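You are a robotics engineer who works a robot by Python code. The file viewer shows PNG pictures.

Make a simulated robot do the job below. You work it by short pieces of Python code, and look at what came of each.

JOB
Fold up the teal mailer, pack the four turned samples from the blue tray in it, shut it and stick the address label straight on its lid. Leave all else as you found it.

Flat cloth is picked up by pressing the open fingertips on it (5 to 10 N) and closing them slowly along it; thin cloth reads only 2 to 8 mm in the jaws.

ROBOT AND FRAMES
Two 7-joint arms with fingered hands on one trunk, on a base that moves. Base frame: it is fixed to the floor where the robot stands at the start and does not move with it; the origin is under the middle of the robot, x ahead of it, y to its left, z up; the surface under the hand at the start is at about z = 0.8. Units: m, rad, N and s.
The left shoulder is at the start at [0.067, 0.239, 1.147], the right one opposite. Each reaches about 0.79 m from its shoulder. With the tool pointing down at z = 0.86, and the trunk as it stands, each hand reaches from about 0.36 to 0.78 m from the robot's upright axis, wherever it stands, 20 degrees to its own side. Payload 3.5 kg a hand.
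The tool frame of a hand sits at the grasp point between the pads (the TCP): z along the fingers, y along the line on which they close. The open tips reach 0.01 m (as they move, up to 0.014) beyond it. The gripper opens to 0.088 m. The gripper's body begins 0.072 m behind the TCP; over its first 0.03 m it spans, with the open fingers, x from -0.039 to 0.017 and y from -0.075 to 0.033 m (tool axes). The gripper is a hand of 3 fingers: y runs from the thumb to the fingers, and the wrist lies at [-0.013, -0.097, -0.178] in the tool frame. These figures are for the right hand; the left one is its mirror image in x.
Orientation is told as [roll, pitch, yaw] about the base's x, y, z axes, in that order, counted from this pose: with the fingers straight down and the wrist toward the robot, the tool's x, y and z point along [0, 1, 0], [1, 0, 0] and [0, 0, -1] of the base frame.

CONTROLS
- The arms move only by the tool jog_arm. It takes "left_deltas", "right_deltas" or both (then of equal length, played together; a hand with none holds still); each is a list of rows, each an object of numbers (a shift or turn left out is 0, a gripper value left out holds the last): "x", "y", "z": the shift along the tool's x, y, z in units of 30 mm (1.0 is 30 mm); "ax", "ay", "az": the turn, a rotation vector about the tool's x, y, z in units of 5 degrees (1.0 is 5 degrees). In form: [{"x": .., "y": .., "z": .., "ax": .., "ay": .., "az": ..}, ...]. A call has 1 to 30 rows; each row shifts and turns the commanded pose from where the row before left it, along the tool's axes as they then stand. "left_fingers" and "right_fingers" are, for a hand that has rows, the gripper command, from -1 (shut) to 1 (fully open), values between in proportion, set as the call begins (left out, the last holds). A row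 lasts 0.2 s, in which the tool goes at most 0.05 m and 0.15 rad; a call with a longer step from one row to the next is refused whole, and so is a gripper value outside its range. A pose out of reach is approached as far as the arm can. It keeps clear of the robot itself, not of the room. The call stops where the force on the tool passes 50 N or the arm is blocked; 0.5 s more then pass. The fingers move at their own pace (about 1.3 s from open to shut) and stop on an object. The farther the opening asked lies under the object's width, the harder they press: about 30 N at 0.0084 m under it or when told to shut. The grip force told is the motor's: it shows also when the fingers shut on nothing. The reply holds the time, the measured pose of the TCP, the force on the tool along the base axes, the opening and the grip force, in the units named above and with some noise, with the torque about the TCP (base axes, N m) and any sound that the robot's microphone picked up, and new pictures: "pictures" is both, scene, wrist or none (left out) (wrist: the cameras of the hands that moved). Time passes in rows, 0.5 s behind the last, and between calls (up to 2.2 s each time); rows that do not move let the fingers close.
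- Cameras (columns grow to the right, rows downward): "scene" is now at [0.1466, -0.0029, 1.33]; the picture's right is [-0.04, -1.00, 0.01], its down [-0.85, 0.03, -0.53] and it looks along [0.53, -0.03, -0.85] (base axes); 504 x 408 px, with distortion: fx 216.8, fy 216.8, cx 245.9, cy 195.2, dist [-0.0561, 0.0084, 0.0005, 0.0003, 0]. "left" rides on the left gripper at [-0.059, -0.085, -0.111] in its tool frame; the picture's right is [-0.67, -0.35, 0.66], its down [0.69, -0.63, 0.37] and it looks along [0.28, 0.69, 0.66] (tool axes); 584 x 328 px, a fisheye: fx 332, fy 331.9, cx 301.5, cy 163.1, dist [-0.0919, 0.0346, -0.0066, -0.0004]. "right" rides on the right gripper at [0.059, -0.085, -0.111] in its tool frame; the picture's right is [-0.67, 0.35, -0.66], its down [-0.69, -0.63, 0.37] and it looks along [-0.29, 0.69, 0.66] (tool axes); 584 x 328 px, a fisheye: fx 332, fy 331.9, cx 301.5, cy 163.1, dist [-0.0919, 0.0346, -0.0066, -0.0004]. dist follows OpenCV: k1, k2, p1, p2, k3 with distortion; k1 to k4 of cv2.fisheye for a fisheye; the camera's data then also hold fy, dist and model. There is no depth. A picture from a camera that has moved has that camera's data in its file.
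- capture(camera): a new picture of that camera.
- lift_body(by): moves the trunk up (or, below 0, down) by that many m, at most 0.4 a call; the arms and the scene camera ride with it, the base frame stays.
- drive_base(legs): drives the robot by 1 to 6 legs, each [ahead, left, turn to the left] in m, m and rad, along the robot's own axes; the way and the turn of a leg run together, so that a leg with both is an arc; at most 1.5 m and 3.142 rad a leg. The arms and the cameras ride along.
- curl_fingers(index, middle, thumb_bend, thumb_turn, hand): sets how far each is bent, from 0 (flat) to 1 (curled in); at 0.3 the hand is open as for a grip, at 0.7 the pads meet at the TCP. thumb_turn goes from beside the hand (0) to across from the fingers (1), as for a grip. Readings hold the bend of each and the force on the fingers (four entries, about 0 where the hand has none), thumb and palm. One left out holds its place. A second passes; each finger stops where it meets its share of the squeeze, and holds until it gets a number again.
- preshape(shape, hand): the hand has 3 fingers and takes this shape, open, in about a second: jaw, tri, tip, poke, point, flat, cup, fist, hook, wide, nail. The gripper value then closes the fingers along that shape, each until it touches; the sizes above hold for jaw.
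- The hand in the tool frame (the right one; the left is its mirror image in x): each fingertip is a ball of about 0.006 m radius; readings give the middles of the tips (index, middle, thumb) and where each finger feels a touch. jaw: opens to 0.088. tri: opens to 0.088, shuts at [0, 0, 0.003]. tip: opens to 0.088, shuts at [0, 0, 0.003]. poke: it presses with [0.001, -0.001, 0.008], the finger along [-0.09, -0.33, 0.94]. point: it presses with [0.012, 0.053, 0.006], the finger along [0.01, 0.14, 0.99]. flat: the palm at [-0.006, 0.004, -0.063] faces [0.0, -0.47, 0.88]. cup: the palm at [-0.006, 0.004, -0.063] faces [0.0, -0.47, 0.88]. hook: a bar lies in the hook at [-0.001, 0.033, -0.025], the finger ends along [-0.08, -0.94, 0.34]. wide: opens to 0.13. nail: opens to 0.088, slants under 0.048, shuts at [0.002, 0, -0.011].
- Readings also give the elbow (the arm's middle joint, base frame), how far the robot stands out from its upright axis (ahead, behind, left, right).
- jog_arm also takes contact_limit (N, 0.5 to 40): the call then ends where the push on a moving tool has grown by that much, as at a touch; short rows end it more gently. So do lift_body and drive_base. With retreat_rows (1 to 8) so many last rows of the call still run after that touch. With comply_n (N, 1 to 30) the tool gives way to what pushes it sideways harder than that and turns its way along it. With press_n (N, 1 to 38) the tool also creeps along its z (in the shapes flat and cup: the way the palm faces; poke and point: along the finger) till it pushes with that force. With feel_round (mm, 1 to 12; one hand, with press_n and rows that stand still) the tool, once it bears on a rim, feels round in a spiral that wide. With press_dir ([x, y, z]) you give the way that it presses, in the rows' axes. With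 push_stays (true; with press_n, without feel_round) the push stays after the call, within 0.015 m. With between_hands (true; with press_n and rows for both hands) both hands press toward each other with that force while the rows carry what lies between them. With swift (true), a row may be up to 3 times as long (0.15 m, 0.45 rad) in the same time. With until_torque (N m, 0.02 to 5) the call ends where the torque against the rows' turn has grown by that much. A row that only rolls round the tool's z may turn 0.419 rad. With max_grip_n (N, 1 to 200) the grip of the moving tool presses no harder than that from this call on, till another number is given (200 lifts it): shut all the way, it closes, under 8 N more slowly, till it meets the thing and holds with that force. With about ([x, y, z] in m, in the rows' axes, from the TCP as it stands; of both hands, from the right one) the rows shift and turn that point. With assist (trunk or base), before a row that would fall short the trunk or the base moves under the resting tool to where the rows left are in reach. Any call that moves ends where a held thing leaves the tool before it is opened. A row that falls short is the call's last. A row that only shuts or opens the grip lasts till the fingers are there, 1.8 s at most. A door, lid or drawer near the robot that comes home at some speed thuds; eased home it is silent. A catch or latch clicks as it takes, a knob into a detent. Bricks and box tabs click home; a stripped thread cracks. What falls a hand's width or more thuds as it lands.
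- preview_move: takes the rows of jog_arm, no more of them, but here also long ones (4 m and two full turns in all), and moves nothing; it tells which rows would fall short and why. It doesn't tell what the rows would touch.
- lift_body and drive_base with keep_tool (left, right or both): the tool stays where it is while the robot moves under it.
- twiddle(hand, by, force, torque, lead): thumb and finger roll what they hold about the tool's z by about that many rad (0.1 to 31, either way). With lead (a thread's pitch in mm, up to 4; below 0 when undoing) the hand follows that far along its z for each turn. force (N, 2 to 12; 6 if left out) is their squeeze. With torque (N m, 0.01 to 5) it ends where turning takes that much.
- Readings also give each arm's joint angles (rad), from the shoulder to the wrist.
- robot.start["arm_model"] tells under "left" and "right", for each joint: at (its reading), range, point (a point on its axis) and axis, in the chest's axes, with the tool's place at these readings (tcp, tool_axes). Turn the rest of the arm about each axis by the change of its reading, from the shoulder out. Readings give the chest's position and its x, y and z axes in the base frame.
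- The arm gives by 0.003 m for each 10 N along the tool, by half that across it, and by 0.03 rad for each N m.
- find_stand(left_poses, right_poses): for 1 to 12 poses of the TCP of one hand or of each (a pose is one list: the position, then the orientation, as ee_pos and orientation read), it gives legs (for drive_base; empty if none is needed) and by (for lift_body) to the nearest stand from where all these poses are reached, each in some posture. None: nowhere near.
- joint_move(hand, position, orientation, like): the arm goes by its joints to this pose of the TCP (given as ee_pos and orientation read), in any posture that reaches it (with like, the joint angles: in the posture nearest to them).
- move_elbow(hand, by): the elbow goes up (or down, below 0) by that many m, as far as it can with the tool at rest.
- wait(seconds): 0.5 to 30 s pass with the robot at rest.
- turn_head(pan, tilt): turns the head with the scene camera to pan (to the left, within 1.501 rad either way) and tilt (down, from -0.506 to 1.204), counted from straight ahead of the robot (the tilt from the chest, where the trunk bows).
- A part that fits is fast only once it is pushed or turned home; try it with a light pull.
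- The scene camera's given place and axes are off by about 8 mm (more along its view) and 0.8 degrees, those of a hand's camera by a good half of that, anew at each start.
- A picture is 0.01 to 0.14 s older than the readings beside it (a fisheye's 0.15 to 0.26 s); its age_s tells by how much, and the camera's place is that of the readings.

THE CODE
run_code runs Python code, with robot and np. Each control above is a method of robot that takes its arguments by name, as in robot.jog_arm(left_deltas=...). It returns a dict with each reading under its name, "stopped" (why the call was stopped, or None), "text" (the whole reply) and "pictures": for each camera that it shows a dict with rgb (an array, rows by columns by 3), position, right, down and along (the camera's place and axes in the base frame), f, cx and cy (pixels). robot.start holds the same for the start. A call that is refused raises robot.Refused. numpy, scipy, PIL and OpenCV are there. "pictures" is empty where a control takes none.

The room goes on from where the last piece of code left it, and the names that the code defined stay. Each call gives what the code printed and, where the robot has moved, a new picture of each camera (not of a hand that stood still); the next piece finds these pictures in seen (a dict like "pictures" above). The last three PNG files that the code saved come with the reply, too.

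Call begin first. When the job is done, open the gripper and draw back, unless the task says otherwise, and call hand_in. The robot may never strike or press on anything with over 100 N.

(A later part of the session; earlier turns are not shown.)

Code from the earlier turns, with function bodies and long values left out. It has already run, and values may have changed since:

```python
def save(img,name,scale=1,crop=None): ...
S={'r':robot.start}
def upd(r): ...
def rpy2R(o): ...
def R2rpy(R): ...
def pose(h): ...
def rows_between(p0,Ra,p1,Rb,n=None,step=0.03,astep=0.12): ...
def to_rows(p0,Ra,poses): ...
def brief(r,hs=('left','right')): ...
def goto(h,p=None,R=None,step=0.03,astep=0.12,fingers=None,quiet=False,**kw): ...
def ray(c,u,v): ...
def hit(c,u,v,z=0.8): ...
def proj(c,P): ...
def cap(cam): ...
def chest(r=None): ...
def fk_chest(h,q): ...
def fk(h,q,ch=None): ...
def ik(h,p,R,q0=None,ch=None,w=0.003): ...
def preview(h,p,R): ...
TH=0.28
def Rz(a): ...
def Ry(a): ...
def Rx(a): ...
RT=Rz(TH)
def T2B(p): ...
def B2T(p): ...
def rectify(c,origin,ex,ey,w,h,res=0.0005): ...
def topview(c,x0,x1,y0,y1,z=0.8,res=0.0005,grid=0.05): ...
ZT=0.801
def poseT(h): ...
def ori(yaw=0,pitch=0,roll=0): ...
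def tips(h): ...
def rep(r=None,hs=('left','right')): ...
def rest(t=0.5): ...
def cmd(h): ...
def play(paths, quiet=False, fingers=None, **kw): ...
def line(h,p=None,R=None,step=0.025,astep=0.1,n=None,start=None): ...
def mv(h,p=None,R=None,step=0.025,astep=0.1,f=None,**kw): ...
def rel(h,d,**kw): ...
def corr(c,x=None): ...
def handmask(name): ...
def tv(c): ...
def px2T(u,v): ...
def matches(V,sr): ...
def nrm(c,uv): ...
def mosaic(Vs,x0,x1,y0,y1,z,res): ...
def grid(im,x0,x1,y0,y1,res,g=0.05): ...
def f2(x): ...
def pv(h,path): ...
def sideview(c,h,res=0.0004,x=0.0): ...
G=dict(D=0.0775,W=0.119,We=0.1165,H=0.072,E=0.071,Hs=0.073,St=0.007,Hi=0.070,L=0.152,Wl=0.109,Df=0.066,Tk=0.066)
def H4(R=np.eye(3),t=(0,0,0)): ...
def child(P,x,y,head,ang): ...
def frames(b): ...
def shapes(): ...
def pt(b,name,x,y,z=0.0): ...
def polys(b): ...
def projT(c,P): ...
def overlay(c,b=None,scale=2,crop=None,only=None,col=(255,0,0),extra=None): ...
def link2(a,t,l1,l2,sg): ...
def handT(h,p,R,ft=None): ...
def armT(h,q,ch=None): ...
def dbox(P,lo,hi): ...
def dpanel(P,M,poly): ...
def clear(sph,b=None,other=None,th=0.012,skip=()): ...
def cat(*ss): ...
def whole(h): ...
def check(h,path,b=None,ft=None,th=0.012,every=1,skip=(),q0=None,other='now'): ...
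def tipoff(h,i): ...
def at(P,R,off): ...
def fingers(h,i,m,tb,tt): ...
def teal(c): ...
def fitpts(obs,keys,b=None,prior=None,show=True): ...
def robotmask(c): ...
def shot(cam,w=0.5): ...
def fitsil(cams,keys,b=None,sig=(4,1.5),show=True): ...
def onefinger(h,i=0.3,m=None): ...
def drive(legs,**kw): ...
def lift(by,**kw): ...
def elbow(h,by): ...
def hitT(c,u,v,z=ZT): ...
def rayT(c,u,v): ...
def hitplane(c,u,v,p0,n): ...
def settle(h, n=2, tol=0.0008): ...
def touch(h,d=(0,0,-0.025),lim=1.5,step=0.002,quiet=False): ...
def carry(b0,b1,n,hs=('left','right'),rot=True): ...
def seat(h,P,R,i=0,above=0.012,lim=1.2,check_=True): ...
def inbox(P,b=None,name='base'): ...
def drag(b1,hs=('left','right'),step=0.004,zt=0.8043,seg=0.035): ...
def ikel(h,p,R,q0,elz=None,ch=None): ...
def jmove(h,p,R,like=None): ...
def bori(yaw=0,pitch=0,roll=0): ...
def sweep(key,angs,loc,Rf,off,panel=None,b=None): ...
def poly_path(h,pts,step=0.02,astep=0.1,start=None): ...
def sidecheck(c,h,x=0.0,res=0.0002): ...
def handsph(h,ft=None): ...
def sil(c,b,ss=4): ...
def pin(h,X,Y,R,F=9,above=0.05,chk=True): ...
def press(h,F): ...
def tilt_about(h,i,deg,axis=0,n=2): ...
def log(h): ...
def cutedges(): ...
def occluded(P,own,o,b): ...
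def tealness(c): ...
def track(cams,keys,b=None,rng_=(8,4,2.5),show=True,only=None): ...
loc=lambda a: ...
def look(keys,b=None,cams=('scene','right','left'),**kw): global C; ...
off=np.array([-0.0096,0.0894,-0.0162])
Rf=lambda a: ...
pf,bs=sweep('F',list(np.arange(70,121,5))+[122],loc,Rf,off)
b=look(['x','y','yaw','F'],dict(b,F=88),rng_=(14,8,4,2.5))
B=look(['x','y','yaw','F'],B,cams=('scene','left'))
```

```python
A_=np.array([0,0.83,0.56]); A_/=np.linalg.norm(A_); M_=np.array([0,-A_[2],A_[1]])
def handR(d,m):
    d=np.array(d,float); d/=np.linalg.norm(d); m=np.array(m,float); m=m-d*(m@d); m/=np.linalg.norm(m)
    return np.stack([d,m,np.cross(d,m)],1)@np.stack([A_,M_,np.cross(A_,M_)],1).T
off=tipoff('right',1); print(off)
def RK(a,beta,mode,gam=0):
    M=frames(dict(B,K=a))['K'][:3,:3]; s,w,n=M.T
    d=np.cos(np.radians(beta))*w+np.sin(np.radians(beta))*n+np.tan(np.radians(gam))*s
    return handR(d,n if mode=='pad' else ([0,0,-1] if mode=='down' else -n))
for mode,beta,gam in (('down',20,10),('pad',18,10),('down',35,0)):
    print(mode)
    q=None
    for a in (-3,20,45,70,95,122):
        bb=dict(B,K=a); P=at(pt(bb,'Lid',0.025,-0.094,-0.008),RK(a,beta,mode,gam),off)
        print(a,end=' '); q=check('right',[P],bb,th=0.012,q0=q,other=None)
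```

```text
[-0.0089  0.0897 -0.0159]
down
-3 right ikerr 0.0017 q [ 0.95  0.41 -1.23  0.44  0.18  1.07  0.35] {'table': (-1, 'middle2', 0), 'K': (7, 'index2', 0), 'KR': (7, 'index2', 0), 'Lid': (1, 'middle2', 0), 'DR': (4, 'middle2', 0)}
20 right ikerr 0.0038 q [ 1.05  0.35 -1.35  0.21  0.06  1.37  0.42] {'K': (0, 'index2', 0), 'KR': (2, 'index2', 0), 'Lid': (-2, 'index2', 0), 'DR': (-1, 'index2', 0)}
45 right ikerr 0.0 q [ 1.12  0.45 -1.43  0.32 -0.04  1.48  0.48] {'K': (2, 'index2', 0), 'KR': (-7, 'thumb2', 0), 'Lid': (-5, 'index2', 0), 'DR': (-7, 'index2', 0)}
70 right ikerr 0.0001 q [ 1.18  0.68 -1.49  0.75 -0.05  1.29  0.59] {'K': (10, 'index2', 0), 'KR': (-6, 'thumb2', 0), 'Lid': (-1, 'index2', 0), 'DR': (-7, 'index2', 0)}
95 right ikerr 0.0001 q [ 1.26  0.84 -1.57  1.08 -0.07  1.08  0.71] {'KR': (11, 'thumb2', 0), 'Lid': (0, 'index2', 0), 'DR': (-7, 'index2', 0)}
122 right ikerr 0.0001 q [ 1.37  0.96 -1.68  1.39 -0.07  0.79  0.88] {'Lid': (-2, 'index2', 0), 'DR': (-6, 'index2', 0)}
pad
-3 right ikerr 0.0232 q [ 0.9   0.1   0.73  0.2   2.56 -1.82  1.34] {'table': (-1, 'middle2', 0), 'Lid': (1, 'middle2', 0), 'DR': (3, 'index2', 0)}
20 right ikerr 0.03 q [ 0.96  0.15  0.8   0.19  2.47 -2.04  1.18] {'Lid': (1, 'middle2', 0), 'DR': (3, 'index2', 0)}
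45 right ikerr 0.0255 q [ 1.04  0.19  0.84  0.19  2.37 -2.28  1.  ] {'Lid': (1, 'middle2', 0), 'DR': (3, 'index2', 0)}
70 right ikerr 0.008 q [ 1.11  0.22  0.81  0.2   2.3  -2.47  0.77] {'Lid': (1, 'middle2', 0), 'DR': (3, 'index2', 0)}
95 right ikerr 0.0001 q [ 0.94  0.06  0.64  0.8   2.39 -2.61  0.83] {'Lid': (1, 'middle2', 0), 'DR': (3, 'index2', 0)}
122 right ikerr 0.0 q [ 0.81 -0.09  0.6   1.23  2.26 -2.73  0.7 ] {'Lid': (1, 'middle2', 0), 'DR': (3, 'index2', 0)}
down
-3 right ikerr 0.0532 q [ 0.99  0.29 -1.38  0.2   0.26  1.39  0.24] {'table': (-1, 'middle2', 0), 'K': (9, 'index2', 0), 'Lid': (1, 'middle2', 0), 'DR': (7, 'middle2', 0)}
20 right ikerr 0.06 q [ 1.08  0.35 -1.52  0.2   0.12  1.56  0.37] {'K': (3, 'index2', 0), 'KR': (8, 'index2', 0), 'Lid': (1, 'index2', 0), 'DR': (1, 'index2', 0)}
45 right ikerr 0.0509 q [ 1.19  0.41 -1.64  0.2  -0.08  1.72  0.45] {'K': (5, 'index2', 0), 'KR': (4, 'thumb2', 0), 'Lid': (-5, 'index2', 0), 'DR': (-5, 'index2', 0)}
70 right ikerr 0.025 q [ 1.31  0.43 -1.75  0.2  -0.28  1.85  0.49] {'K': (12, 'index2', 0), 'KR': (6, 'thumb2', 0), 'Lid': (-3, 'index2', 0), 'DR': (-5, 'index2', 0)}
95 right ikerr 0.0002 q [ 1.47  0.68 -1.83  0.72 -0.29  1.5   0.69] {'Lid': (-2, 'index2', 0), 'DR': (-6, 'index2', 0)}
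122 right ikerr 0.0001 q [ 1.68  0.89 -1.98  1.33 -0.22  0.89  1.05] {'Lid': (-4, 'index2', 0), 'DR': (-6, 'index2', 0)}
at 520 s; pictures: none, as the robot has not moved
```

```python
def basepose():
    x,y,a=S['r']['robot x, y, heading']; p=B2T([x,y,0]); return p[0],p[1],a-TH
def driveto(x,y,hd,via=(),**kw):
    legs=[]; cx,cy,ca=basepose()
    for (tx,ty,ta) in list(via)+[(x,y,hd)]:
        d=Rz(-ca)@np.array([tx-cx,ty-cy,0]); da=np.radians(ta)-ca
        if np.linalg.norm(d)>0.003: legs.append([float(d[0]),float(d[1]),0.0])
        if abs(da)>0.005: legs.append([0.0,0.0,float(da)])
        cx,cy,ca=tx,ty,np.radians(ta)
    r=drive(legs,**kw); rest(); return r
driveto(0.29,-1.06,48); rep()
upd(robot.turn_head(pan=0.1,tilt=0.8))
for mode,beta,gam in (('down',20,10),('pad',18,10),('pad',18,0),('pad',25,20)):
    print(mode)
    q=None
    for a in (-3,20,45,70,95,122):
        bb=dict(B,K=a); P=at(pt(bb,'Lid',0.025,-0.090,-0.008),RK(a,beta,mode,gam),off)
        print(a,end=' '); q=check('right',[P],bb,th=0.012,q0=q,other=None)
        if mode=='down' and a>20: break
```

```text
base [ 0.2882 -1.057 ] 48.2 None
t=523.6 stop=None
 left: p=[ 0.5219 -0.6274  0.9997] ypr=[17.4  0.1 -0.1] F=[ 0.4 -0.   0.8] ff=[0.1, 0.0, 0.1, 0.1, 0.0, 0.0] open=0.0856 g=0.0
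 right: p=[ 0.7481 -0.8985  0.9998] ypr=[77.1  0.5  0. ] F=[ 0.7  0.1 -0.8] ff=[0.1, 0.0, 0.0, 0.0, 0.0, 0.1] open=0.0 g=0.0
down
-3 right ikerr 0.0004 q [ 0.4   0.48 -0.65  1.31  0.4   0.39 -0.05] {'table': (-5, 'middle2', 0), 'K': (7, 'index2', 0), 'KR': (8, 'index2', 0), 'Lid': (1, 'middle2', 0), 'DR': (5, 'middle2', 0)}
20 right ikerr 0.0 q [ 0.51  0.64 -0.8   1.33  0.36  0.51  0.11] {'K': (0, 'index2', 0), 'KR': (2, 'index2', 0), 'Lid': (-2, 'index2', 0), 'DR': (-1, 'index2', 0)}
45 right ikerr 0.0 q [ 0.64  0.8  -0.95  1.43  0.33  0.54  0.28] {'K': (2, 'index2', 0), 'KR': (-7, 'thumb2', 0), 'Lid': (-7, 'index2', 0), 'DR': (-7, 'index2', 0)}
pad
-3 right ikerr 0.0002 q [ 1.23  0.32 -2.55  0.98  0.21 -2.6   1.04] {'table': (-5, 'middle2', 0), 'Lid': (1, 'middle2', 0), 'DR': (5, 'index2', 0)}
20 right ikerr 0.0001 q [ 1.3   0.4  -2.55  1.01 -0.06 -2.6   0.68] {'Lid': (1, 'middle2', 0), 'DR': (5, 'index2', 0)}
45 right ikerr 0.0001 q [ 1.42  0.51 -2.55  1.15 -0.5  -2.41  0.11] {'Lid': (1, 'middle2', 0), 'DR': (5, 'index2', 0)}
70 right ikerr 0.0001 q [ 1.56  0.62 -2.55  1.36 -0.95 -2.06 -0.53] {'Lid': (1, 'middle2', 0), 'DR': (5, 'index2', 0)}
95 right ikerr 0.0001 q [ 1.71  0.7  -2.55  1.59 -1.26 -1.64 -1.14] {'Lid': (1, 'middle2', 0), 'DR': (5, 'index2', 0)}
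122 right ikerr 0.0001 q [ 1.84  0.72 -2.55  1.81 -1.33 -1.2  -1.79] {'Lid': (1, 'middle2', 0), 'DR': (5, 'index2', 0)}
pad
-3 right ikerr 0.0003 q [ 1.18  0.34 -2.55  0.81 -0.01 -2.5   1.15] {'table': (-5, 'middle2', 0), 'Lid': (1, 'middle2', 0), 'DR': (7, 'index2', 0)}
20 right ikerr 0.0001 q [ 1.3   0.45 -2.55  0.94 -0.3  -2.48  0.75] {'Lid': (1, 'middle2', 0), 'DR': (7, 'index2', 0)}
45 right ikerr 0.0001 q [ 1.47  0.59 -2.55  1.18 -0.75 -2.24  0.13] {'Lid': (1, 'middle2', 0), 'DR': (7, 'index2', 0)}
70 right ikerr 0.0001 q [ 1.65  0.71 -2.55  1.45 -1.16 -1.84 -0.51] {'Lid': (1, 'middle2', 0), 'DR': (7, 'index2', 0)}
95 right ikerr 0.0001 q [ 1.82  0.78 -2.55  1.72 -1.38 -1.4  -1.12] {'Lid': (1, 'middle2', 0), 'DR': (7, 'index2', 0)}
122 right ikerr 0.0001 q [ 1.95  0.76 -2.55  1.96 -1.23 -1.   -1.85] {'Lid': (1, 'middle2', 0), 'DR': (7, 'index2', 0)}
pad
-3 right ikerr 0.0003 q [ 1.18  0.2  -2.54  0.86  0.59 -2.81  1.12] {'table': (-5, 'middle2', 0), 'Lid': (1, 'middle2', 0), 'DR': (4, 'index2', 0), 'IR': (5, 'fore', 0)}
20 right ikerr 0.0001 q [ 1.18  0.26 -2.53  0.77  0.32 -2.84  0.86] {'Lid': (1, 'middle2', 0), 'DR': (4, 'index2', 0)}
45 right ikerr 0.0001 q [ 1.28  0.36 -2.55  0.85 -0.09 -2.76  0.39] {'Lid': (1, 'middle2', 0), 'DR': (4, 'index2', 0)}
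70 right ikerr 0.0002 q [ 1.43  0.48 -2.55  1.06 -0.71 -2.4  -0.33] {'Lid': (1, 'middle2', 0), 'DR': (4, 'index2', 0)}
95 right ikerr 0.0001 q [ 1.6   0.59 -2.55  1.31 -1.22 -1.93 -1.  ] {'Lid': (1, 'middle2', 0), 'DR': (4, 'index2', 0)}
122 right ikerr 0.0001 q [ 1.77  0.67 -2.55  1.58 -1.51 -1.39 -1.61] {'Lid': (1, 'middle2', 0), 'DR': (4, 'index2', 0)}
at 525 s; pictures: scene, right, left
```

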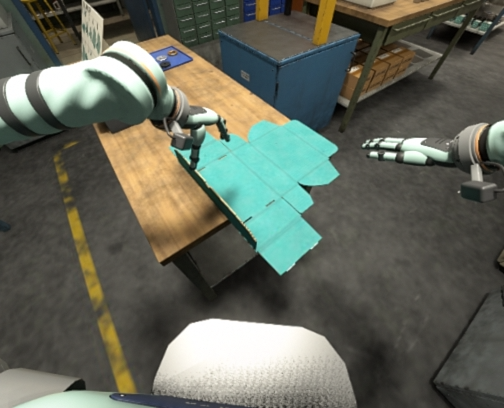

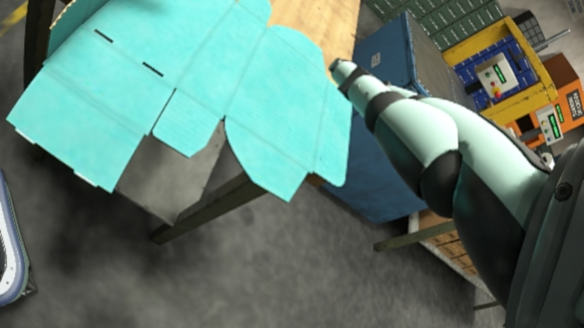

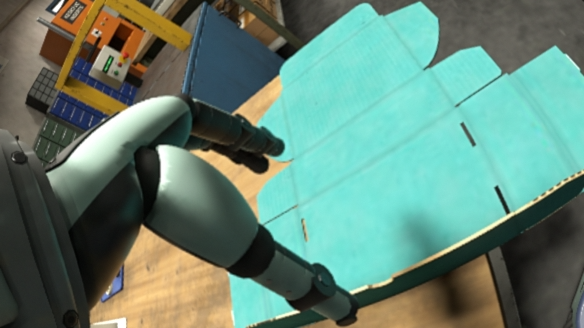

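```python
B=look(['x','y','yaw','F'],B)
print(S['r']['right_joint angles'],S['r']['left_joint angles'])
RL=bori(-25,-1.5,0)
hp=pt(B,'base',-0.003,-0.035); hp[2]=ZT+0.012
qL=check('left',[(hp,RL)],dict(B,K=124),th=0.02,other=None)
print(inbox(hp+np.array(S['r']['left_fingertips'])@RL.T))
angs=np.arange(-4,125,4)
locK=lambda a:(0.062+np.interp(a,[10,50],[0,0.025]),np.interp(a,[10,60],[-0.104,-0.06]),-0.0085)
for beta,gam in ((22,5),(28,5)):
    pf,bs=sweep('K',angs,locK,lambda a:RK(a,np.interp(a,[0,60],[beta,beta+8]),'dorsal',gam),off)
    q=None
    for i in (0,6,12,18,24,32):
        print(angs[i],end=' '); q=check('right',pf[max(0,i-6):i+1],bs[max(0,i-6):i+1],th=0.012,q0=q,other=None,every=2)
```

```text
{'x': 0.5843, 'y': -0.6, 'yaw': 2.3, 'F': 89.5} | DL:48/0.2 DR:65/0.3 F:31/0.0 FL:5/1.0 FR:58/0.3 IL:6/0.0 IR:61/0.5 KL:26/0.2 KR:63/0.2 SL:8/0.5 SR:34/0.4 Tuck:93/0.2 base:55/0.3
[0.677, 0.815, 0.089, 2.342, 2.042, -2.421, 1.293] [1.459, 1.182, -1.025, 2.18, 1.628, -1.433, 1.269]
left ikerr 0.0002 q [ 1.07  0.8  -1.01  1.66  1.64 -1.05 -0.03] {'table': (4, 'thumb2', 0), 'base': (2, 'thumb2', 0), 'K': (-7, 'middle1', 0), 'Lid': (-16, 'wr', 0), 'Tuck': (-21, 'fore', 0)}
[[ 0.0396 -0.0611  0.0097]
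 [ 0.046  -0.0471  0.0095]
 [-0.049  -0.0135  0.0086]]
-4 right ikerr 0.0005 q [ 0.39  0.54 -0.75  1.34  0.33  0.51  0.05] {'table': (11, 'middle2', 0), 'K': (2, 'middle2', 0), 'KR': (5, 'middle2', 0), 'Lid': (6, 'middle2', 0), 'DR': (9, 'middle2', 0)}
20 right ikerr 0.0 q [ 0.46  0.55 -0.71  1.26  0.15  0.62 -0.19] {'table': (10, 'index2', 6), 'K': (1, 'middle2', 2), 'KR': (5, 'middle2', 0), 'Lid': (2, 'middle2', 6), 'DR': (7, 'middle2', 6)}
44 right ikerr 0.0 q [ 0.57  0.58 -0.69  1.23 -0.02  0.67 -0.4 ] {'table': (10, 'index2', 0), 'K': (1, 'middle2', 0), 'KR': (8, 'middle2', 0), 'Lid': (2, 'middle2', 0), 'DR': (7, 'middle2', 0)}
68 right ikerr 0.0 q [ 0.62  0.63 -0.69  1.34 -0.16  0.59 -0.57] {'K': (7, 'index2', 0), 'Lid': (1, 'middle2', 2)}
92 right ikerr 0.0 q [ 0.63  0.72 -0.7   1.56 -0.28  0.38 -0.7 ] {'K': (7, 'index2', 0), 'Lid': (1, 'middle2', 2)}
124 right ikerr 0.0 q [ 0.7   0.82 -0.85  1.83 -0.44  0.04 -0.82] {'K': (7, 'index2', 0), 'Lid': (1, 'middle2', 0)}
-4 right ikerr 0.0005 q [ 0.41  0.47 -0.75  1.19  0.25  0.71  0.01] {'table': (11, 'middle2', 0), 'K': (2, 'middle2', 0), 'KR': (6, 'middle2', 0), 'Lid': (6, 'middle2', 0), 'DR': (9, 'middle2', 0)}
20 right ikerr 0.0 q [ 0.51  0.49 -0.73  1.09  0.06  0.85 -0.23] {'table': (9, 'index2', 6), 'K': (1, 'middle2', 2), 'KR': (6, 'middle2', 0), 'Lid': (2, 'middle2', 6), 'DR': (8, 'middle2', 4)}
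44 right ikerr 0.0 q [ 0.64  0.53 -0.72  1.04 -0.1   0.91 -0.44] {'table': (9, 'index2', 0), 'K': (1, 'middle2', 0), 'KR': (10, 'middle2', 0), 'Lid': (2, 'middle2', 0), 'DR': (8, 'middle2', 0)}
68 right ikerr 0.0 q [ 0.7   0.61 -0.73  1.18 -0.23  0.81 -0.6 ] {'K': (7, 'middle2', 0), 'Lid': (1, 'middle2', 2), 'table': (9, 'thumb2', 2)}
92 right ikerr 0.0 q [ 0.71  0.73 -0.75  1.45 -0.35  0.56 -0.69] {'K': (8, 'index2', 0), 'Lid': (1, 'middle2', 2)}
124 right ikerr 0.0 q [ 0.82  0.87 -0.93  1.78 -0.5   0.14 -0.72] {'K': (8, 'index2', 0), 'Lid': (1, 'middle2', 0)}
at 525 s; pictures: scene
```

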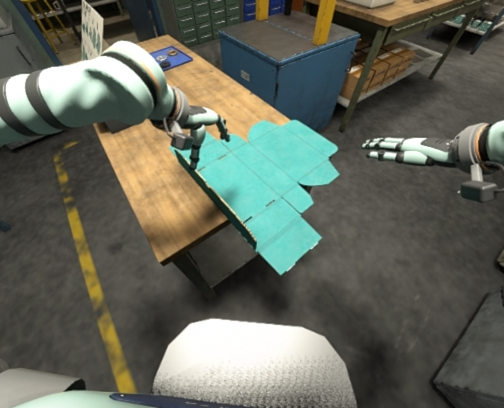

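```python
onefinger('left',0.3,0.3)
RL=bori(0,2,0); oL=(tipoff('left',0)+tipoff('left',1))/2
hp=pt(B,'base',0.018,-0.052); hp[2]=ZT+0.003+0.006+0.008
P=at(hp,RL,oL)
pl=poly_path('left',[(P[0]+[0,0,0.1],RL),P])
check('left',pl,B,th=0.02,every=2); check('left',[P],dict(B,K=125),th=0.03,other=None)
pf,bs=sweep('K',angs,locK,lambda a:RK(a,np.interp(a,[0,60],[26,34]),'dorsal',5),off)
d0=pf[0][1]@A_
st=(pf[0][0]+[0.0,-0.13,-0.02],pf[0][1])
q0,e=ik('right',T2B(st[0]),RT@st[1],np.array([0.41,0.47,-0.75,1.19,0.25,0.71,0.01])); print(q0,e)
mid=(np.array([0.76,-1.0,0.93]),pf[0][1])
pa=poly_path('right',[mid,st,pf[0]])
check('right',pa,B,th=0.03,every=2); print(len(pa),pv('right',pa))
```

```text
left [[-0.0048, 0.0485, 0.0032], [0.0089, 0.0506, 0.0027], [-0.0347, 0.047, -0.0385]] [0.31, 0.3, 0.33, 0.13]
left ikerr 0.0 q [ 1.12  0.9  -1.14  1.95  1.22 -1.14  0.87] {'table': (11, 'index2', 9), 'base': (8, 'index2', 9)}
left ikerr 0.0001 q [ 1.15  0.91 -1.19  1.95  1.21 -1.11  0.88] {'table': (11, 'index2', 0), 'base': (8, 'index2', 0), 'F': (24, 'thumb1', 0), 'K': (6, 'middle1', 0), 'KR': (27, 'thumb2', 0), 'Lid': (-1, 'wr', 0), 'Tuck': (-8, 'fore', 0), 'DR': (19, 'thumb2', 0)}
[ 0.1422  0.7037 -0.736   1.4066  0.2027  0.8533 -0.0195] 1.9220498028121475e-05
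right ikerr 0.0001 q [ 0.4  -0.38  0.74  1.24  1.81 -1.38 -1.59] {'IR': (29, 'thumb2', 22), 'KR': (9, 'middle2', 32), 'K': (6, 'middle2', 32), 'DR': (12, 'middle2', 32), 'table': (11, 'middle2', 32), 'Lid': (10, 'middle2', 32)}
33 every row is in reach
at 528 s; pictures: scene, left
```

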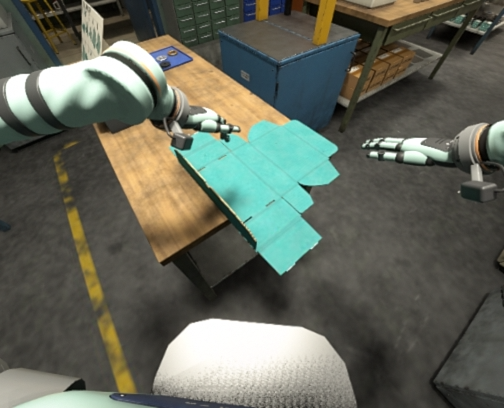

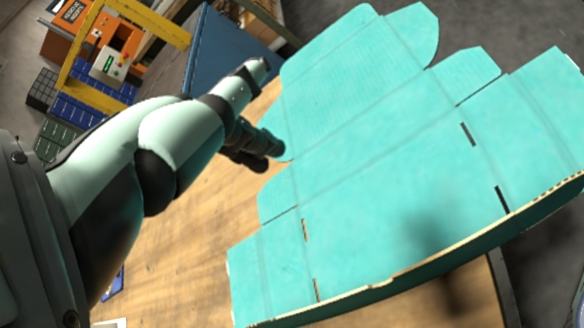

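```python
RL=bori(0,-8,0); hp=pt(B,'base',0.008,-0.052); hp[2]=ZT+0.003+0.006+0.008
P=at(hp,RL,oL); check('left',[P],dict(B,K=124),th=0.03,other=None)
pl=poly_path('left',[(P[0]+[0,0,0.1],RL),P]); play({'left':pl+pl[-1:]},quiet=True); touch('left',(0,0,-0.02),2.0); press('left',11)
mv('right',[0.76,-1.0,1.0],quiet=True)
hi=(np.array([0.76,-0.95,0.95]),pf[0][1])
q1,e=ik('right',T2B(hi[0]),RT@hi[1],q0); print(q1,e)
jmove('right',*hi,like=q1)
pa=poly_path('right',[(st[0]+[0,-0.03,0.0],st[1]),pf[0]])
q=check('right',pa,B,th=0.03,every=2); check('right',pf,bs,th=0.02,every=2,q0=q)
```

```text
left ikerr 0.0001 q [ 1.    0.97 -1.14  2.04  0.93 -0.91  0.9 ] {'table': (11, 'index2', 0), 'base': (8, 'index2', 0), 'F': (1, 'thumb1', 0), 'K': (22, 'middle1', 0), 'Lid': (21, 'middle1', 0)}
t=533.2 stop=stopped in row 8 (left hand): the force on the tool changed by as much as was asked; the commanded pose now lies on the row's line, as far along as the tool got
 left: p=[ 0.5445 -0.6567  0.8054] ypr=[ 2.4 -8.1  0.1] F=[-0.3 -0.1  0. ] ff=[0.0, 0.0, 0.0, 0.0, 0.0, 0.1] open=0.0358 g=0.0
t=537.1 stop=None
 left: p=[ 0.545  -0.655   0.8026] ypr=[ 2.1 -9.5  0.4] F=[-4.1  0.3 11.1] ff=[0.9, 9.6, 0.0, 0.0, 0.0, 0.0] open=0.0361 g=5.2
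  !left_touch: [[-0.0052, 0.0463, 0.0087], [0.0073, 0.0521, 0.0093], -]
[-0.4074  1.279   0.0305  2.2312  0.5792  0.4776  0.2991] 0.0001421685281137553
t=541.6 stop=None
 right: p=[ 0.7604 -0.9499  0.9489] ypr=[ 79.9 -59.1   7.7] F=[ 0.4 -0.2 -0.5] ff=[0.0, 0.1, 0.0, 0.0, 0.0, 0.0] open=0.0 g=0.1
  !left_touch: [-, [0.0081, 0.052, 0.0115], -]
[-0.421, 1.265, 0.047, 2.241, 0.56, 0.464, 0.319]
right ikerr 0.0 q [ 0.38  0.45 -0.68  1.23  0.14  0.63  0.12] {'KR': (9, 'middle2', 22), 'K': (6, 'middle2', 22), 'DR': (12, 'middle2', 22), 'table': (11, 'middle2', 22), 'Lid': (10, 'middle2', 22)}
right ikerr 0.0 q [ 0.77  0.85 -0.89  1.78 -0.61  0.12 -0.63] {'table': (10, 'index2', 6), 'K': (1, 'middle2', 2), 'KR': (5, 'middle2', 0), 'Lid': (1, 'middle2', 14), 'DR': (8, 'middle2', 4)}
at 542 s; pictures: scene, right, left
```

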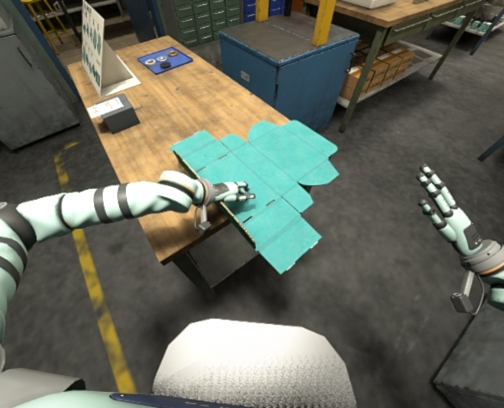

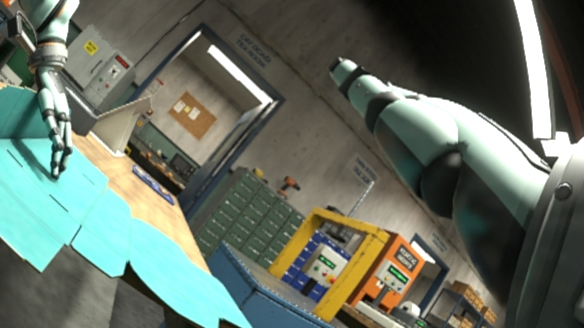

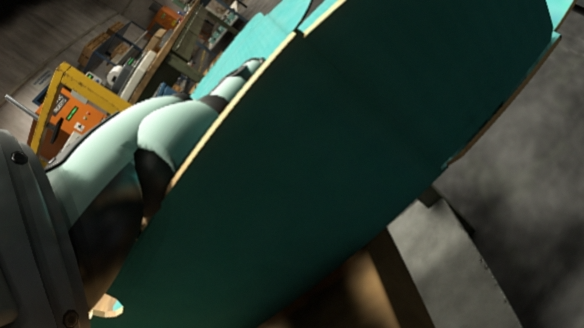

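```python
play({'right':pa[:-4]+pa[-5:-4]*2},quiet=True); print(inbox(tips('right')[1],name='K'),clear(whole('right'),B))
r=play({'right':line('right',*pf[0],step=0.01)+pf[:1]*2},quiet=True); print(inbox(tips('right')[1],name='K')); log('right')
for i in (3,6,9,13):
    r=play({'right':pf[max(1,i-3):i+1][-(4 if i==13 else 3):]+[pf[i]]*2},quiet=True); print(bs[i]['K'],end=''); log('right')
    if r['stopped'] or 'short' in r['text']: break
b=look(['x','y','yaw','K','Lid'],dict(B,K=42),rng_=(14,8,4,2.5))
save(overlay(C['scene'],b,scale=4,crop=(130,60,400,300)),'b.png')
```

```text
[ 0.057  -0.1734 -0.0189] {'KR': (12, 'middle2')}
[ 0.0588 -0.1029 -0.0101]
  F [ 0.1 -0.3 -0.2] ff [0.1, 0.0, 0.0, 0.1, 0.0] | other [0.0, 12.3, 0.1, 0.0, 0.0]  []
8.0  F [-1.8 -0.3 -1.9] ff [0.1, 2.3, 0.1, 0.0, 0.1] | other [1.0, 6.6, 0.0, 0.0, 0.2]  []
20.0  F [ 0.2 -1.4 -4.6] ff [0.0, 4.9, 0.0, 0.0, 0.1] | other [3.0, 8.1, 0.1, 0.1, 0.1]  []
32.0  F [ 2.5 -0.1 -5.2] ff [0.0, 5.2, 0.0, 0.1, 0.1] | other [1.4, 12.3, 0.0, 0.0, 0.0]  []
48.0  F [ 1.8  0.5 -2.7] ff [0.1, 2.9, 0.1, 0.1, 0.1] | other [0.1, 13.8, 0.1, 0.1, 0.0]  []
{'x': 0.5842, 'y': -0.5972, 'yaw': 4.1, 'K': 46.7, 'Lid': 4.3} | DL:27/0.2 DR:20/0.4 FL:5/0.1 FR:26/0.5 IL:19/0.2 IR:27/0.7 KL:16/0.2 KR:17/0.3 SL:1/0.2 SR:19/0.2 Tuck:86/0.3 base:19/0.2
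at 556 s; pictures: scene, right, b.png
```

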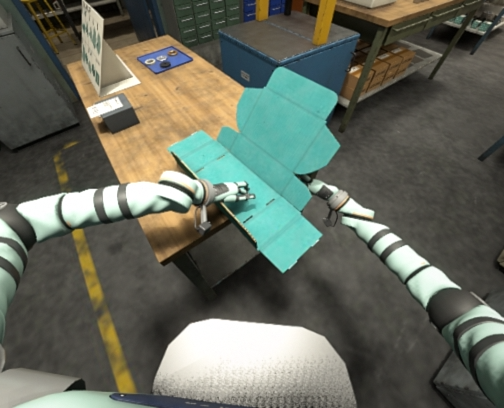

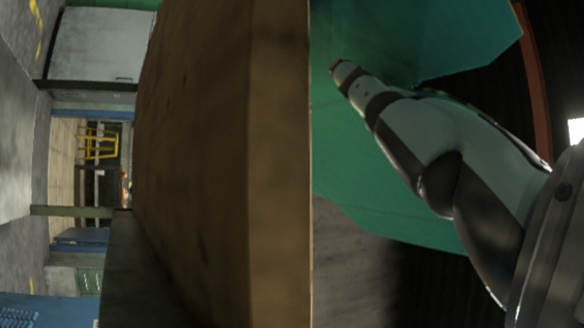

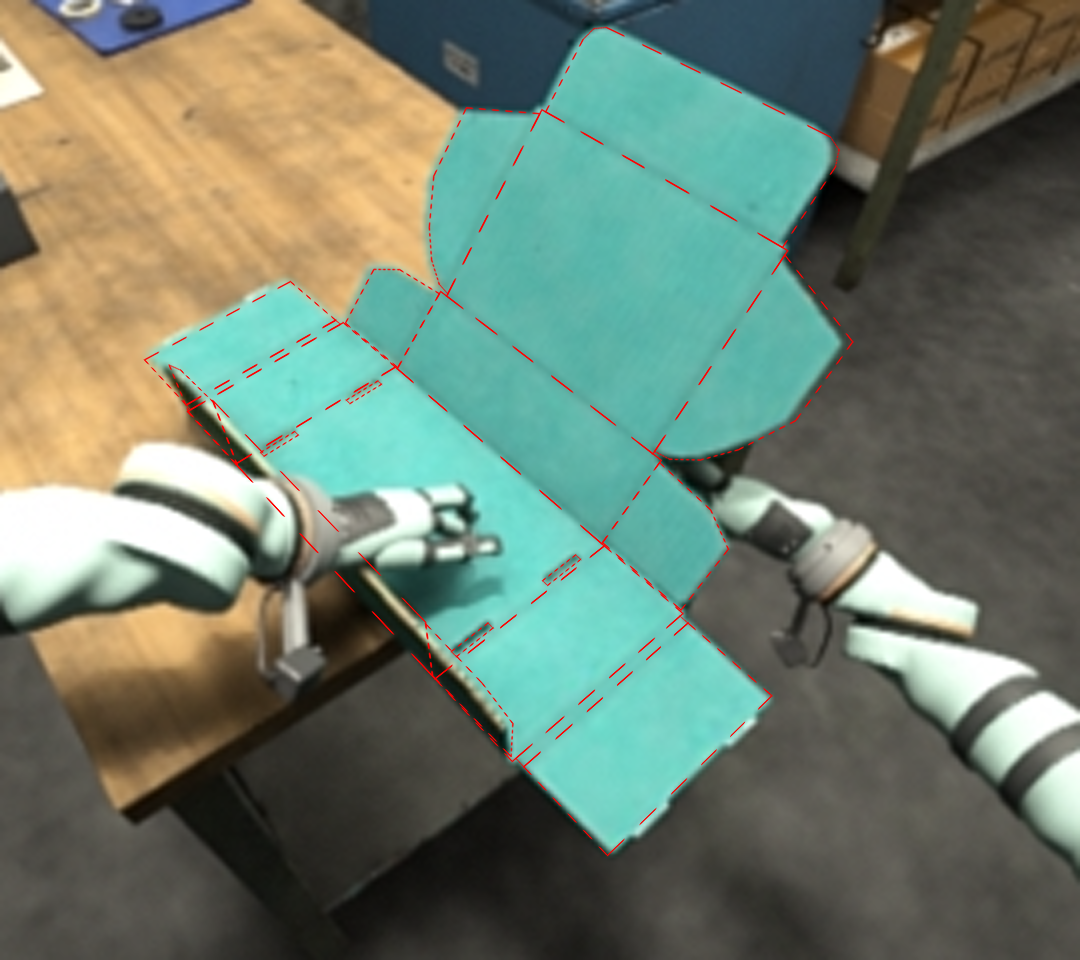

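```python
B=dict(B,x=b['x'],y=b['y'],yaw=b['yaw'])
locK=lambda a:(0.087,np.interp(a,[48,70],[-0.07,-0.055]),-0.0085)
angs=np.arange(52,125,4)
pf,bs=sweep('K',angs,locK,lambda a:RK(a,np.interp(a,[0,60],[26,34]),'dorsal',5),off)
for i0,i in ((0,4),(5,9),(10,13)):
    r=play({'right':pf[i0:i+1]+[pf[i]]*2},quiet=True); print(bs[i]['K'],end=''); log('right')
    if r['stopped'] or 'short' in r['text']: break
b=look(['x','y','yaw','K','Lid','F'],dict(b,K=102),rng_=(14,8,4,2.5))
print(S['r']['right_joint angles'],clear(whole('left'),dict(b,K=124),th=0.03))
save(overlay(C['scene'],b,scale=4,crop=(130,40,400,300)),'b.png')
```

```text
68.0  F [ 2.9 -0.9 -0.5] ff [0.0, 2.5, 0.1, 0.1, 0.0] | other [0.0, 13.6, 0.0, 0.1, 0.0]  []
88.0  F [ 2.4  1.5 -0.7] ff [0.1, 2.5, 0.0, 0.0, 0.0] | other [0.4, 10.2, 0.1, 0.1, 0.0]  []
104.0  F [2.5 1.8 0.9] ff [0.0, 2.1, 0.0, 0.0, 0.0] | other [0.1, 16.5, 0.0, 0.0, 0.0]  []
{'x': 0.5838, 'y': -0.5982, 'yaw': 3.4, 'K': 102.8, 'Lid': 0.7, 'F': 82.8} | DL:39/0.3 DR:10/0.8 F:5/0.1 FR:33/0.5 IL:21/0.3 IR:27/0.5 KL:39/0.2 KR:26/0.2 SL:5/0.2 SR:22/0.5 Tuck:62/0.5 base:22/0.2
[0.71, 0.724, -0.721, 1.555, -0.564, 0.442, -0.604] {'table': (1, 'index2'), 'base': (-2, 'index2'), 'F': (-5, 'thumb1'), 'K': (24, 'middle1'), 'Lid': (24, 'middle1')}
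at 562 s; pictures: scene, right, b.png
```

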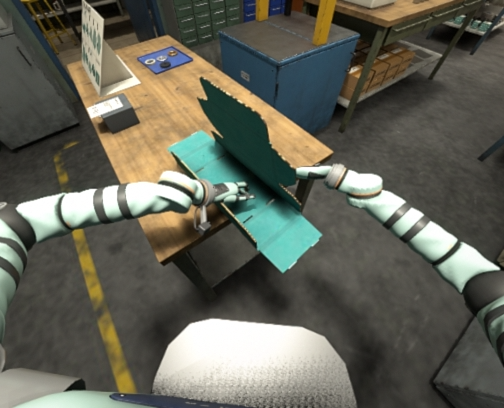

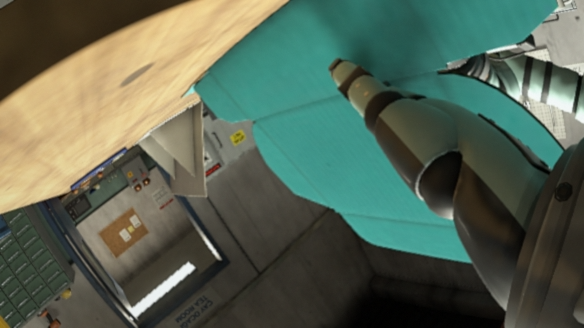

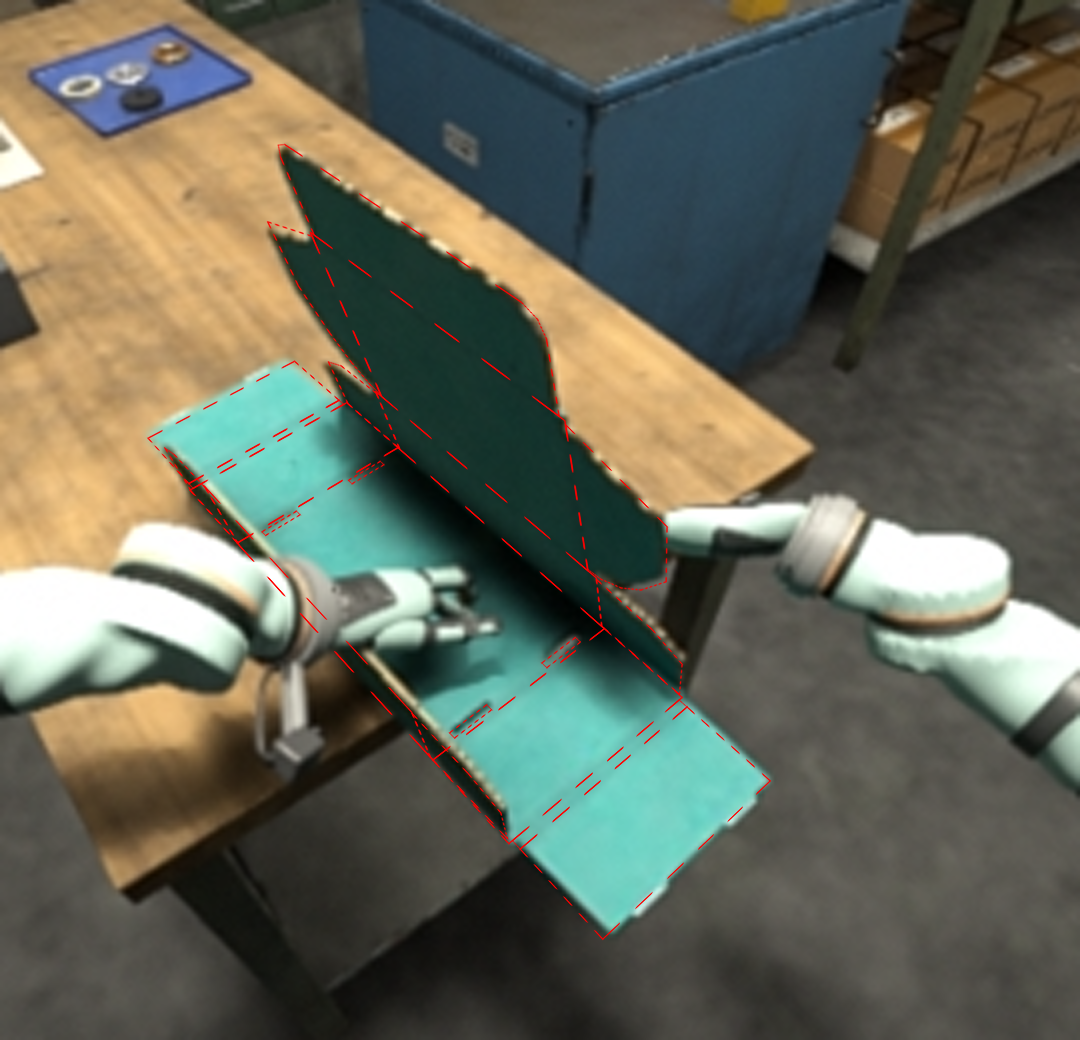

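```python
B=dict(B,x=b['x'],y=b['y'],yaw=b['yaw'])
angs=np.arange(72,125,4)
pf,bs=sweep('K',angs,locK,lambda a:RK(a,34,'dorsal',5),off)
i=list(angs).index(120)
r=play({'right':pf[i-3:i+1]+[pf[i]]*3},quiet=True); log('right')
b=look(['x','y','yaw','K','Lid'],dict(b,K=119),cams=('scene','right'))
r=play({'right':pf[i-1::-1]},quiet=True)
b=look(['x','y','yaw','K','Lid','F'],dict(b,K=86),rng_=(14,8,4,2.5))
save(overlay(C['scene'],b,scale=4,crop=(130,40,400,300)),'b.png')
```

```text
F [ 2.5 -0.3 -0.3] ff [0.0, 2.1, 0.1, 0.0, 0.0] | other [1.1, 14.9, 0.0, 0.0, 0.0]  []
{'x': 0.5844, 'y': -0.5994, 'yaw': 3.8, 'K': 114.7, 'Lid': 4.5} | DL:25/0.2 F:8/0.3 FR:34/0.3 IL:27/0.4 IR:26/0.2 KL:24/0.1 KR:6/0.3 SL:9/0.1 SR:9/0.2 Tuck:27/0.1 base:19/0.3
{'x': 0.585, 'y': -0.5977, 'yaw': 3.8, 'K': 77.6, 'Lid': 6.7, 'F': 81.9} | DL:24/0.4 DR:18/0.2 F:5/0.0 FR:35/0.3 IL:21/0.3 IR:27/0.5 KL:24/0.1 KR:30/0.3 SL:9/0.0 SR:27/0.1 Tuck:7/0.1 base:18/0.2
at 568 s; pictures: scene, right, left, b.png
```

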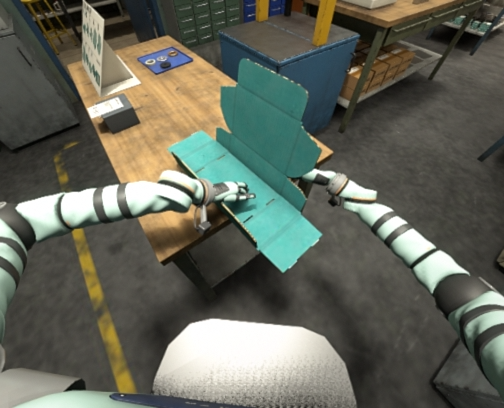

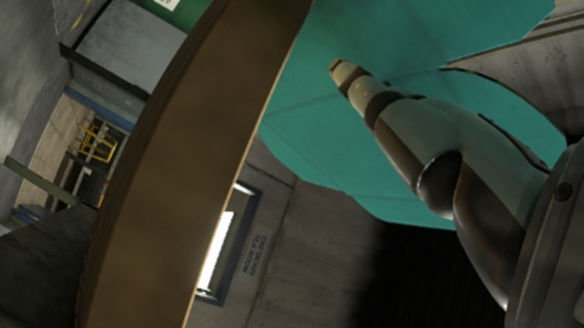

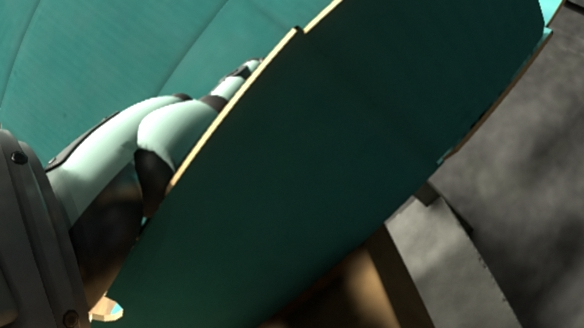

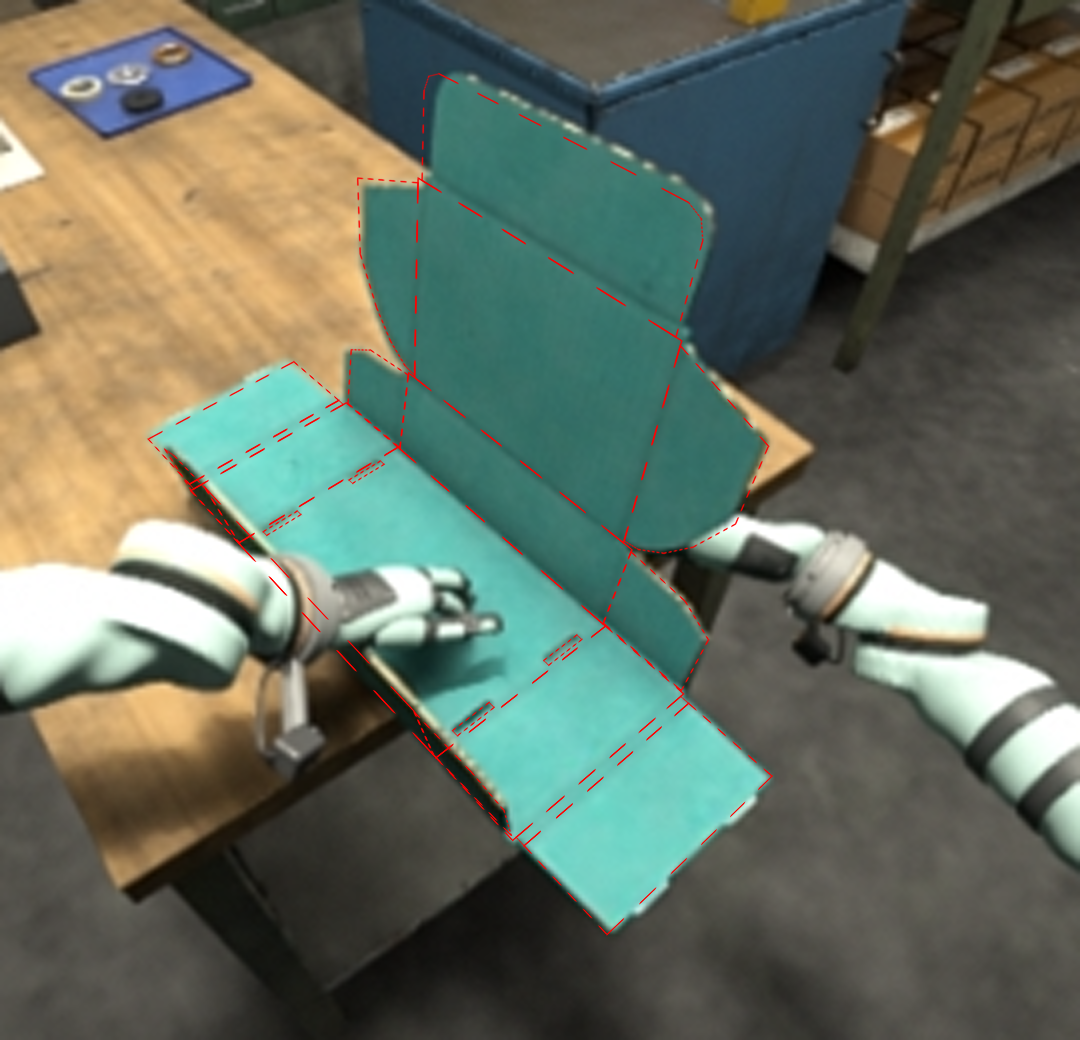

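```python
G['h']=0.0014
def child(P,x,y,head,ang): return P@H4(Rz(np.radians(head)),(x,y,G['h']))@H4(Ry(-np.radians(ang)))@H4(t=(0,0,-G['h']))
for hh in (0.0,0.0014,-0.0014):
    G['h']=hh; print(hh); b2=track(list(C.values()),['x','y','yaw','K','Lid','F'],dict(b,K=80,Lid=1,F=88),rng_=(10,6,4,2.5))
G['h']=0.0014; b2=track(list(C.values()),['x','y','yaw','K','Lid','F'],dict(b,K=80,Lid=1,F=88),rng_=(10,6,4,2.5))
save(overlay(C['scene'],b2,scale=5,crop=(150,50,340,280)),'b.png')
```

```text
0.0
{'x': 0.5851, 'y': -0.5968, 'yaw': 3.7, 'K': 77.9, 'Lid': 3.6, 'F': 81.8} | DL:39/0.2 DR:16/0.9 F:4/0.1 FR:35/0.3 IL:22/0.3 IR:27/0.5 KL:24/0.2 KR:30/0.3 SL:9/0.1 SR:27/0.1 Tuck:42/0.1 base:19/0.2
0.0014
{'x': 0.5858, 'y': -0.5956, 'yaw': 3.5, 'K': 80.3, 'Lid': 1.3, 'F': 82.8} | DL:39/0.2 DR:17/0.5 F:5/0.3 FL:5/0.6 FR:32/0.5 IL:20/0.2 IR:26/0.5 KL:20/0.4 KR:30/0.3 SL:9/0.1 SR:22/0.1 Tuck:37/0.2 base:19/0.2
-0.0014
{'x': 0.5845, 'y': -0.598, 'yaw': 4.0, 'K': 75.6, 'Lid': 5.5, 'F': 81.0} | DL:42/0.2 DR:9/0.8 F:5/0.0 FR:35/0.3 IL:21/0.3 IR:27/0.6 KL:24/0.3 KR:30/0.4 SL:9/0.0 SR:27/0.1 Tuck:44/0.2 base:19/0.2
{'x': 0.5858, 'y': -0.5956, 'yaw': 3.5, 'K': 80.3, 'Lid': 1.3, 'F': 82.8} | DL:39/0.2 DR:17/0.5 F:5/0.3 FL:5/0.6 FR:32/0.5 IL:20/0.2 IR:26/0.5 KL:20/0.4 KR:30/0.3 SL:9/0.1 SR:22/0.1 Tuck:37/0.2 base:19/0.2
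at 568 s; pictures: b.png
```

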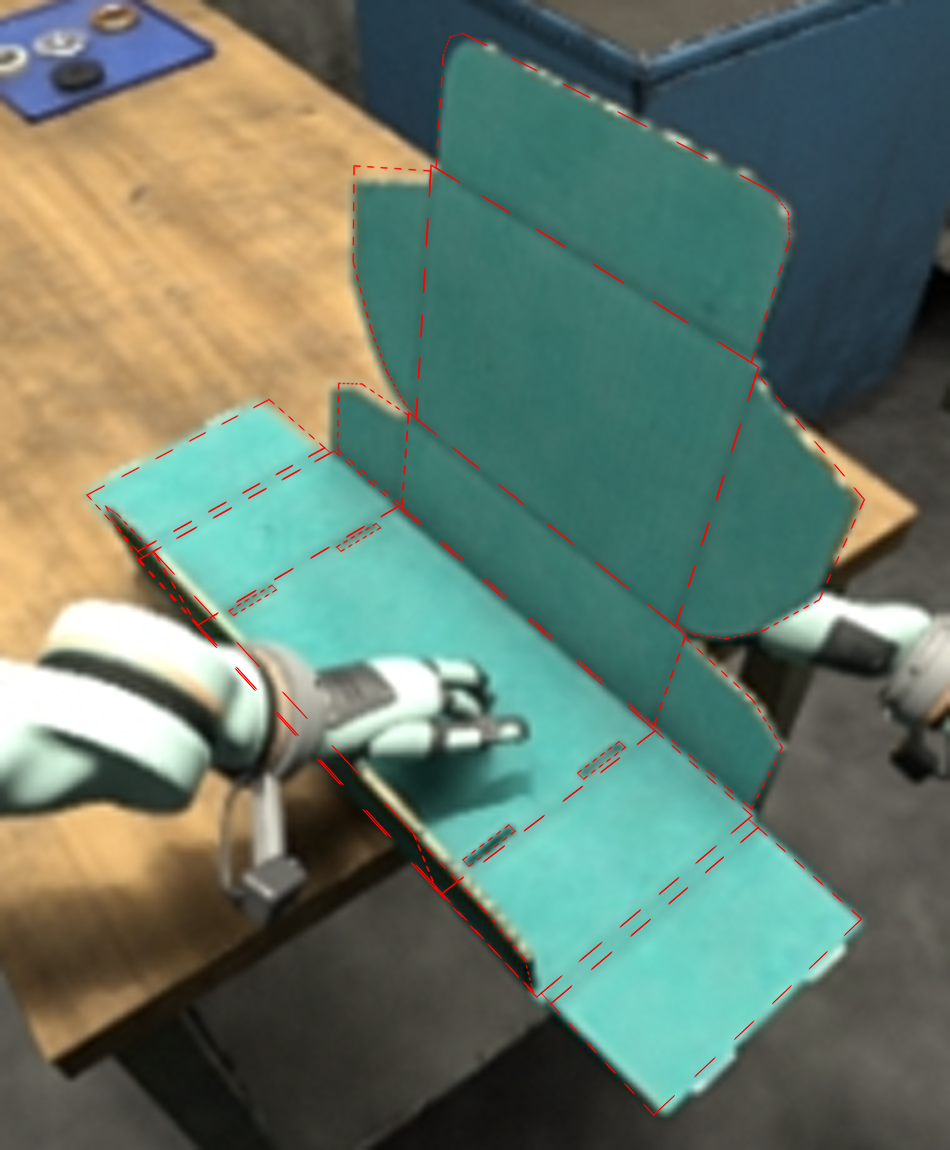

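```python
B=dict(b2); print(clear(whole('left'),dict(B,K=131),th=0.03))
angs=np.arange(74,131,4)
pf,bs=sweep('K',angs,locK,lambda a:RK(a,34,'dorsal',5),off)
r=play({'right':line('right',*pf[0])+pf[1:]+pf[-1:]*3},quiet=True); log('right')
b=look(['x','y','yaw','K','Lid'],dict(B,K=126),cams=('scene','right'))
r=play({'right':pf[-2::-1]},quiet=True)
rel('right',[0.01,-0.06,0.0],quiet=True)
rel('left',[-0.01,0,0.03],step=0.01,quiet=True); rel('left',[-0.06,0.02,0.1],quiet=True)
b=look(['x','y','yaw','K','Lid','F'],dict(b,K=88,Lid=1,F=87),rng_=(14,8,4,2.5))
save(overlay(C['scene'],b,scale=4,crop=(130,40,400,300)),'b.png')
```

```text
{'table': (1, 'middle2'), 'base': (-1, 'middle2'), 'F': (-7, 'thumb1'), 'K': (25, 'middle1'), 'Lid': (23, 'palm'), 'Tuck': (22, 'fore')}
  F [ 2.1 -0.3  0.6] ff [0.0, 1.6, 0.0, 0.0, 0.1] | other [0.2, 11.2, 0.0, 0.1, 0.1]  []
{'x': 0.5847, 'y': -0.5992, 'yaw': 4.1, 'K': 124.6, 'Lid': 3.0} | DL:39/0.3 DR:23/0.2 F:4/0.3 FL:1/0.7 FR:33/0.3 IL:19/0.4 IR:26/0.3 KL:24/0.3 KR:7/0.3 SL:7/0.0 SR:5/0.4 Tuck:50/0.4 base:12/0.2
{'x': 0.5827, 'y': -0.5977, 'yaw': 3.8, 'K': 92.8, 'Lid': 1.7, 'F': 84.0} | DL:40/0.4 DR:17/0.6 F:35/0.2 FR:45/0.3 IL:29/0.2 IR:49/0.5 KL:41/0.2 KR:40/0.3 SL:18/0.0 SR:30/0.2 Tuck:47/0.3 base:32/0.2
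at 581 s; pictures: scene, right, left, b.png
```

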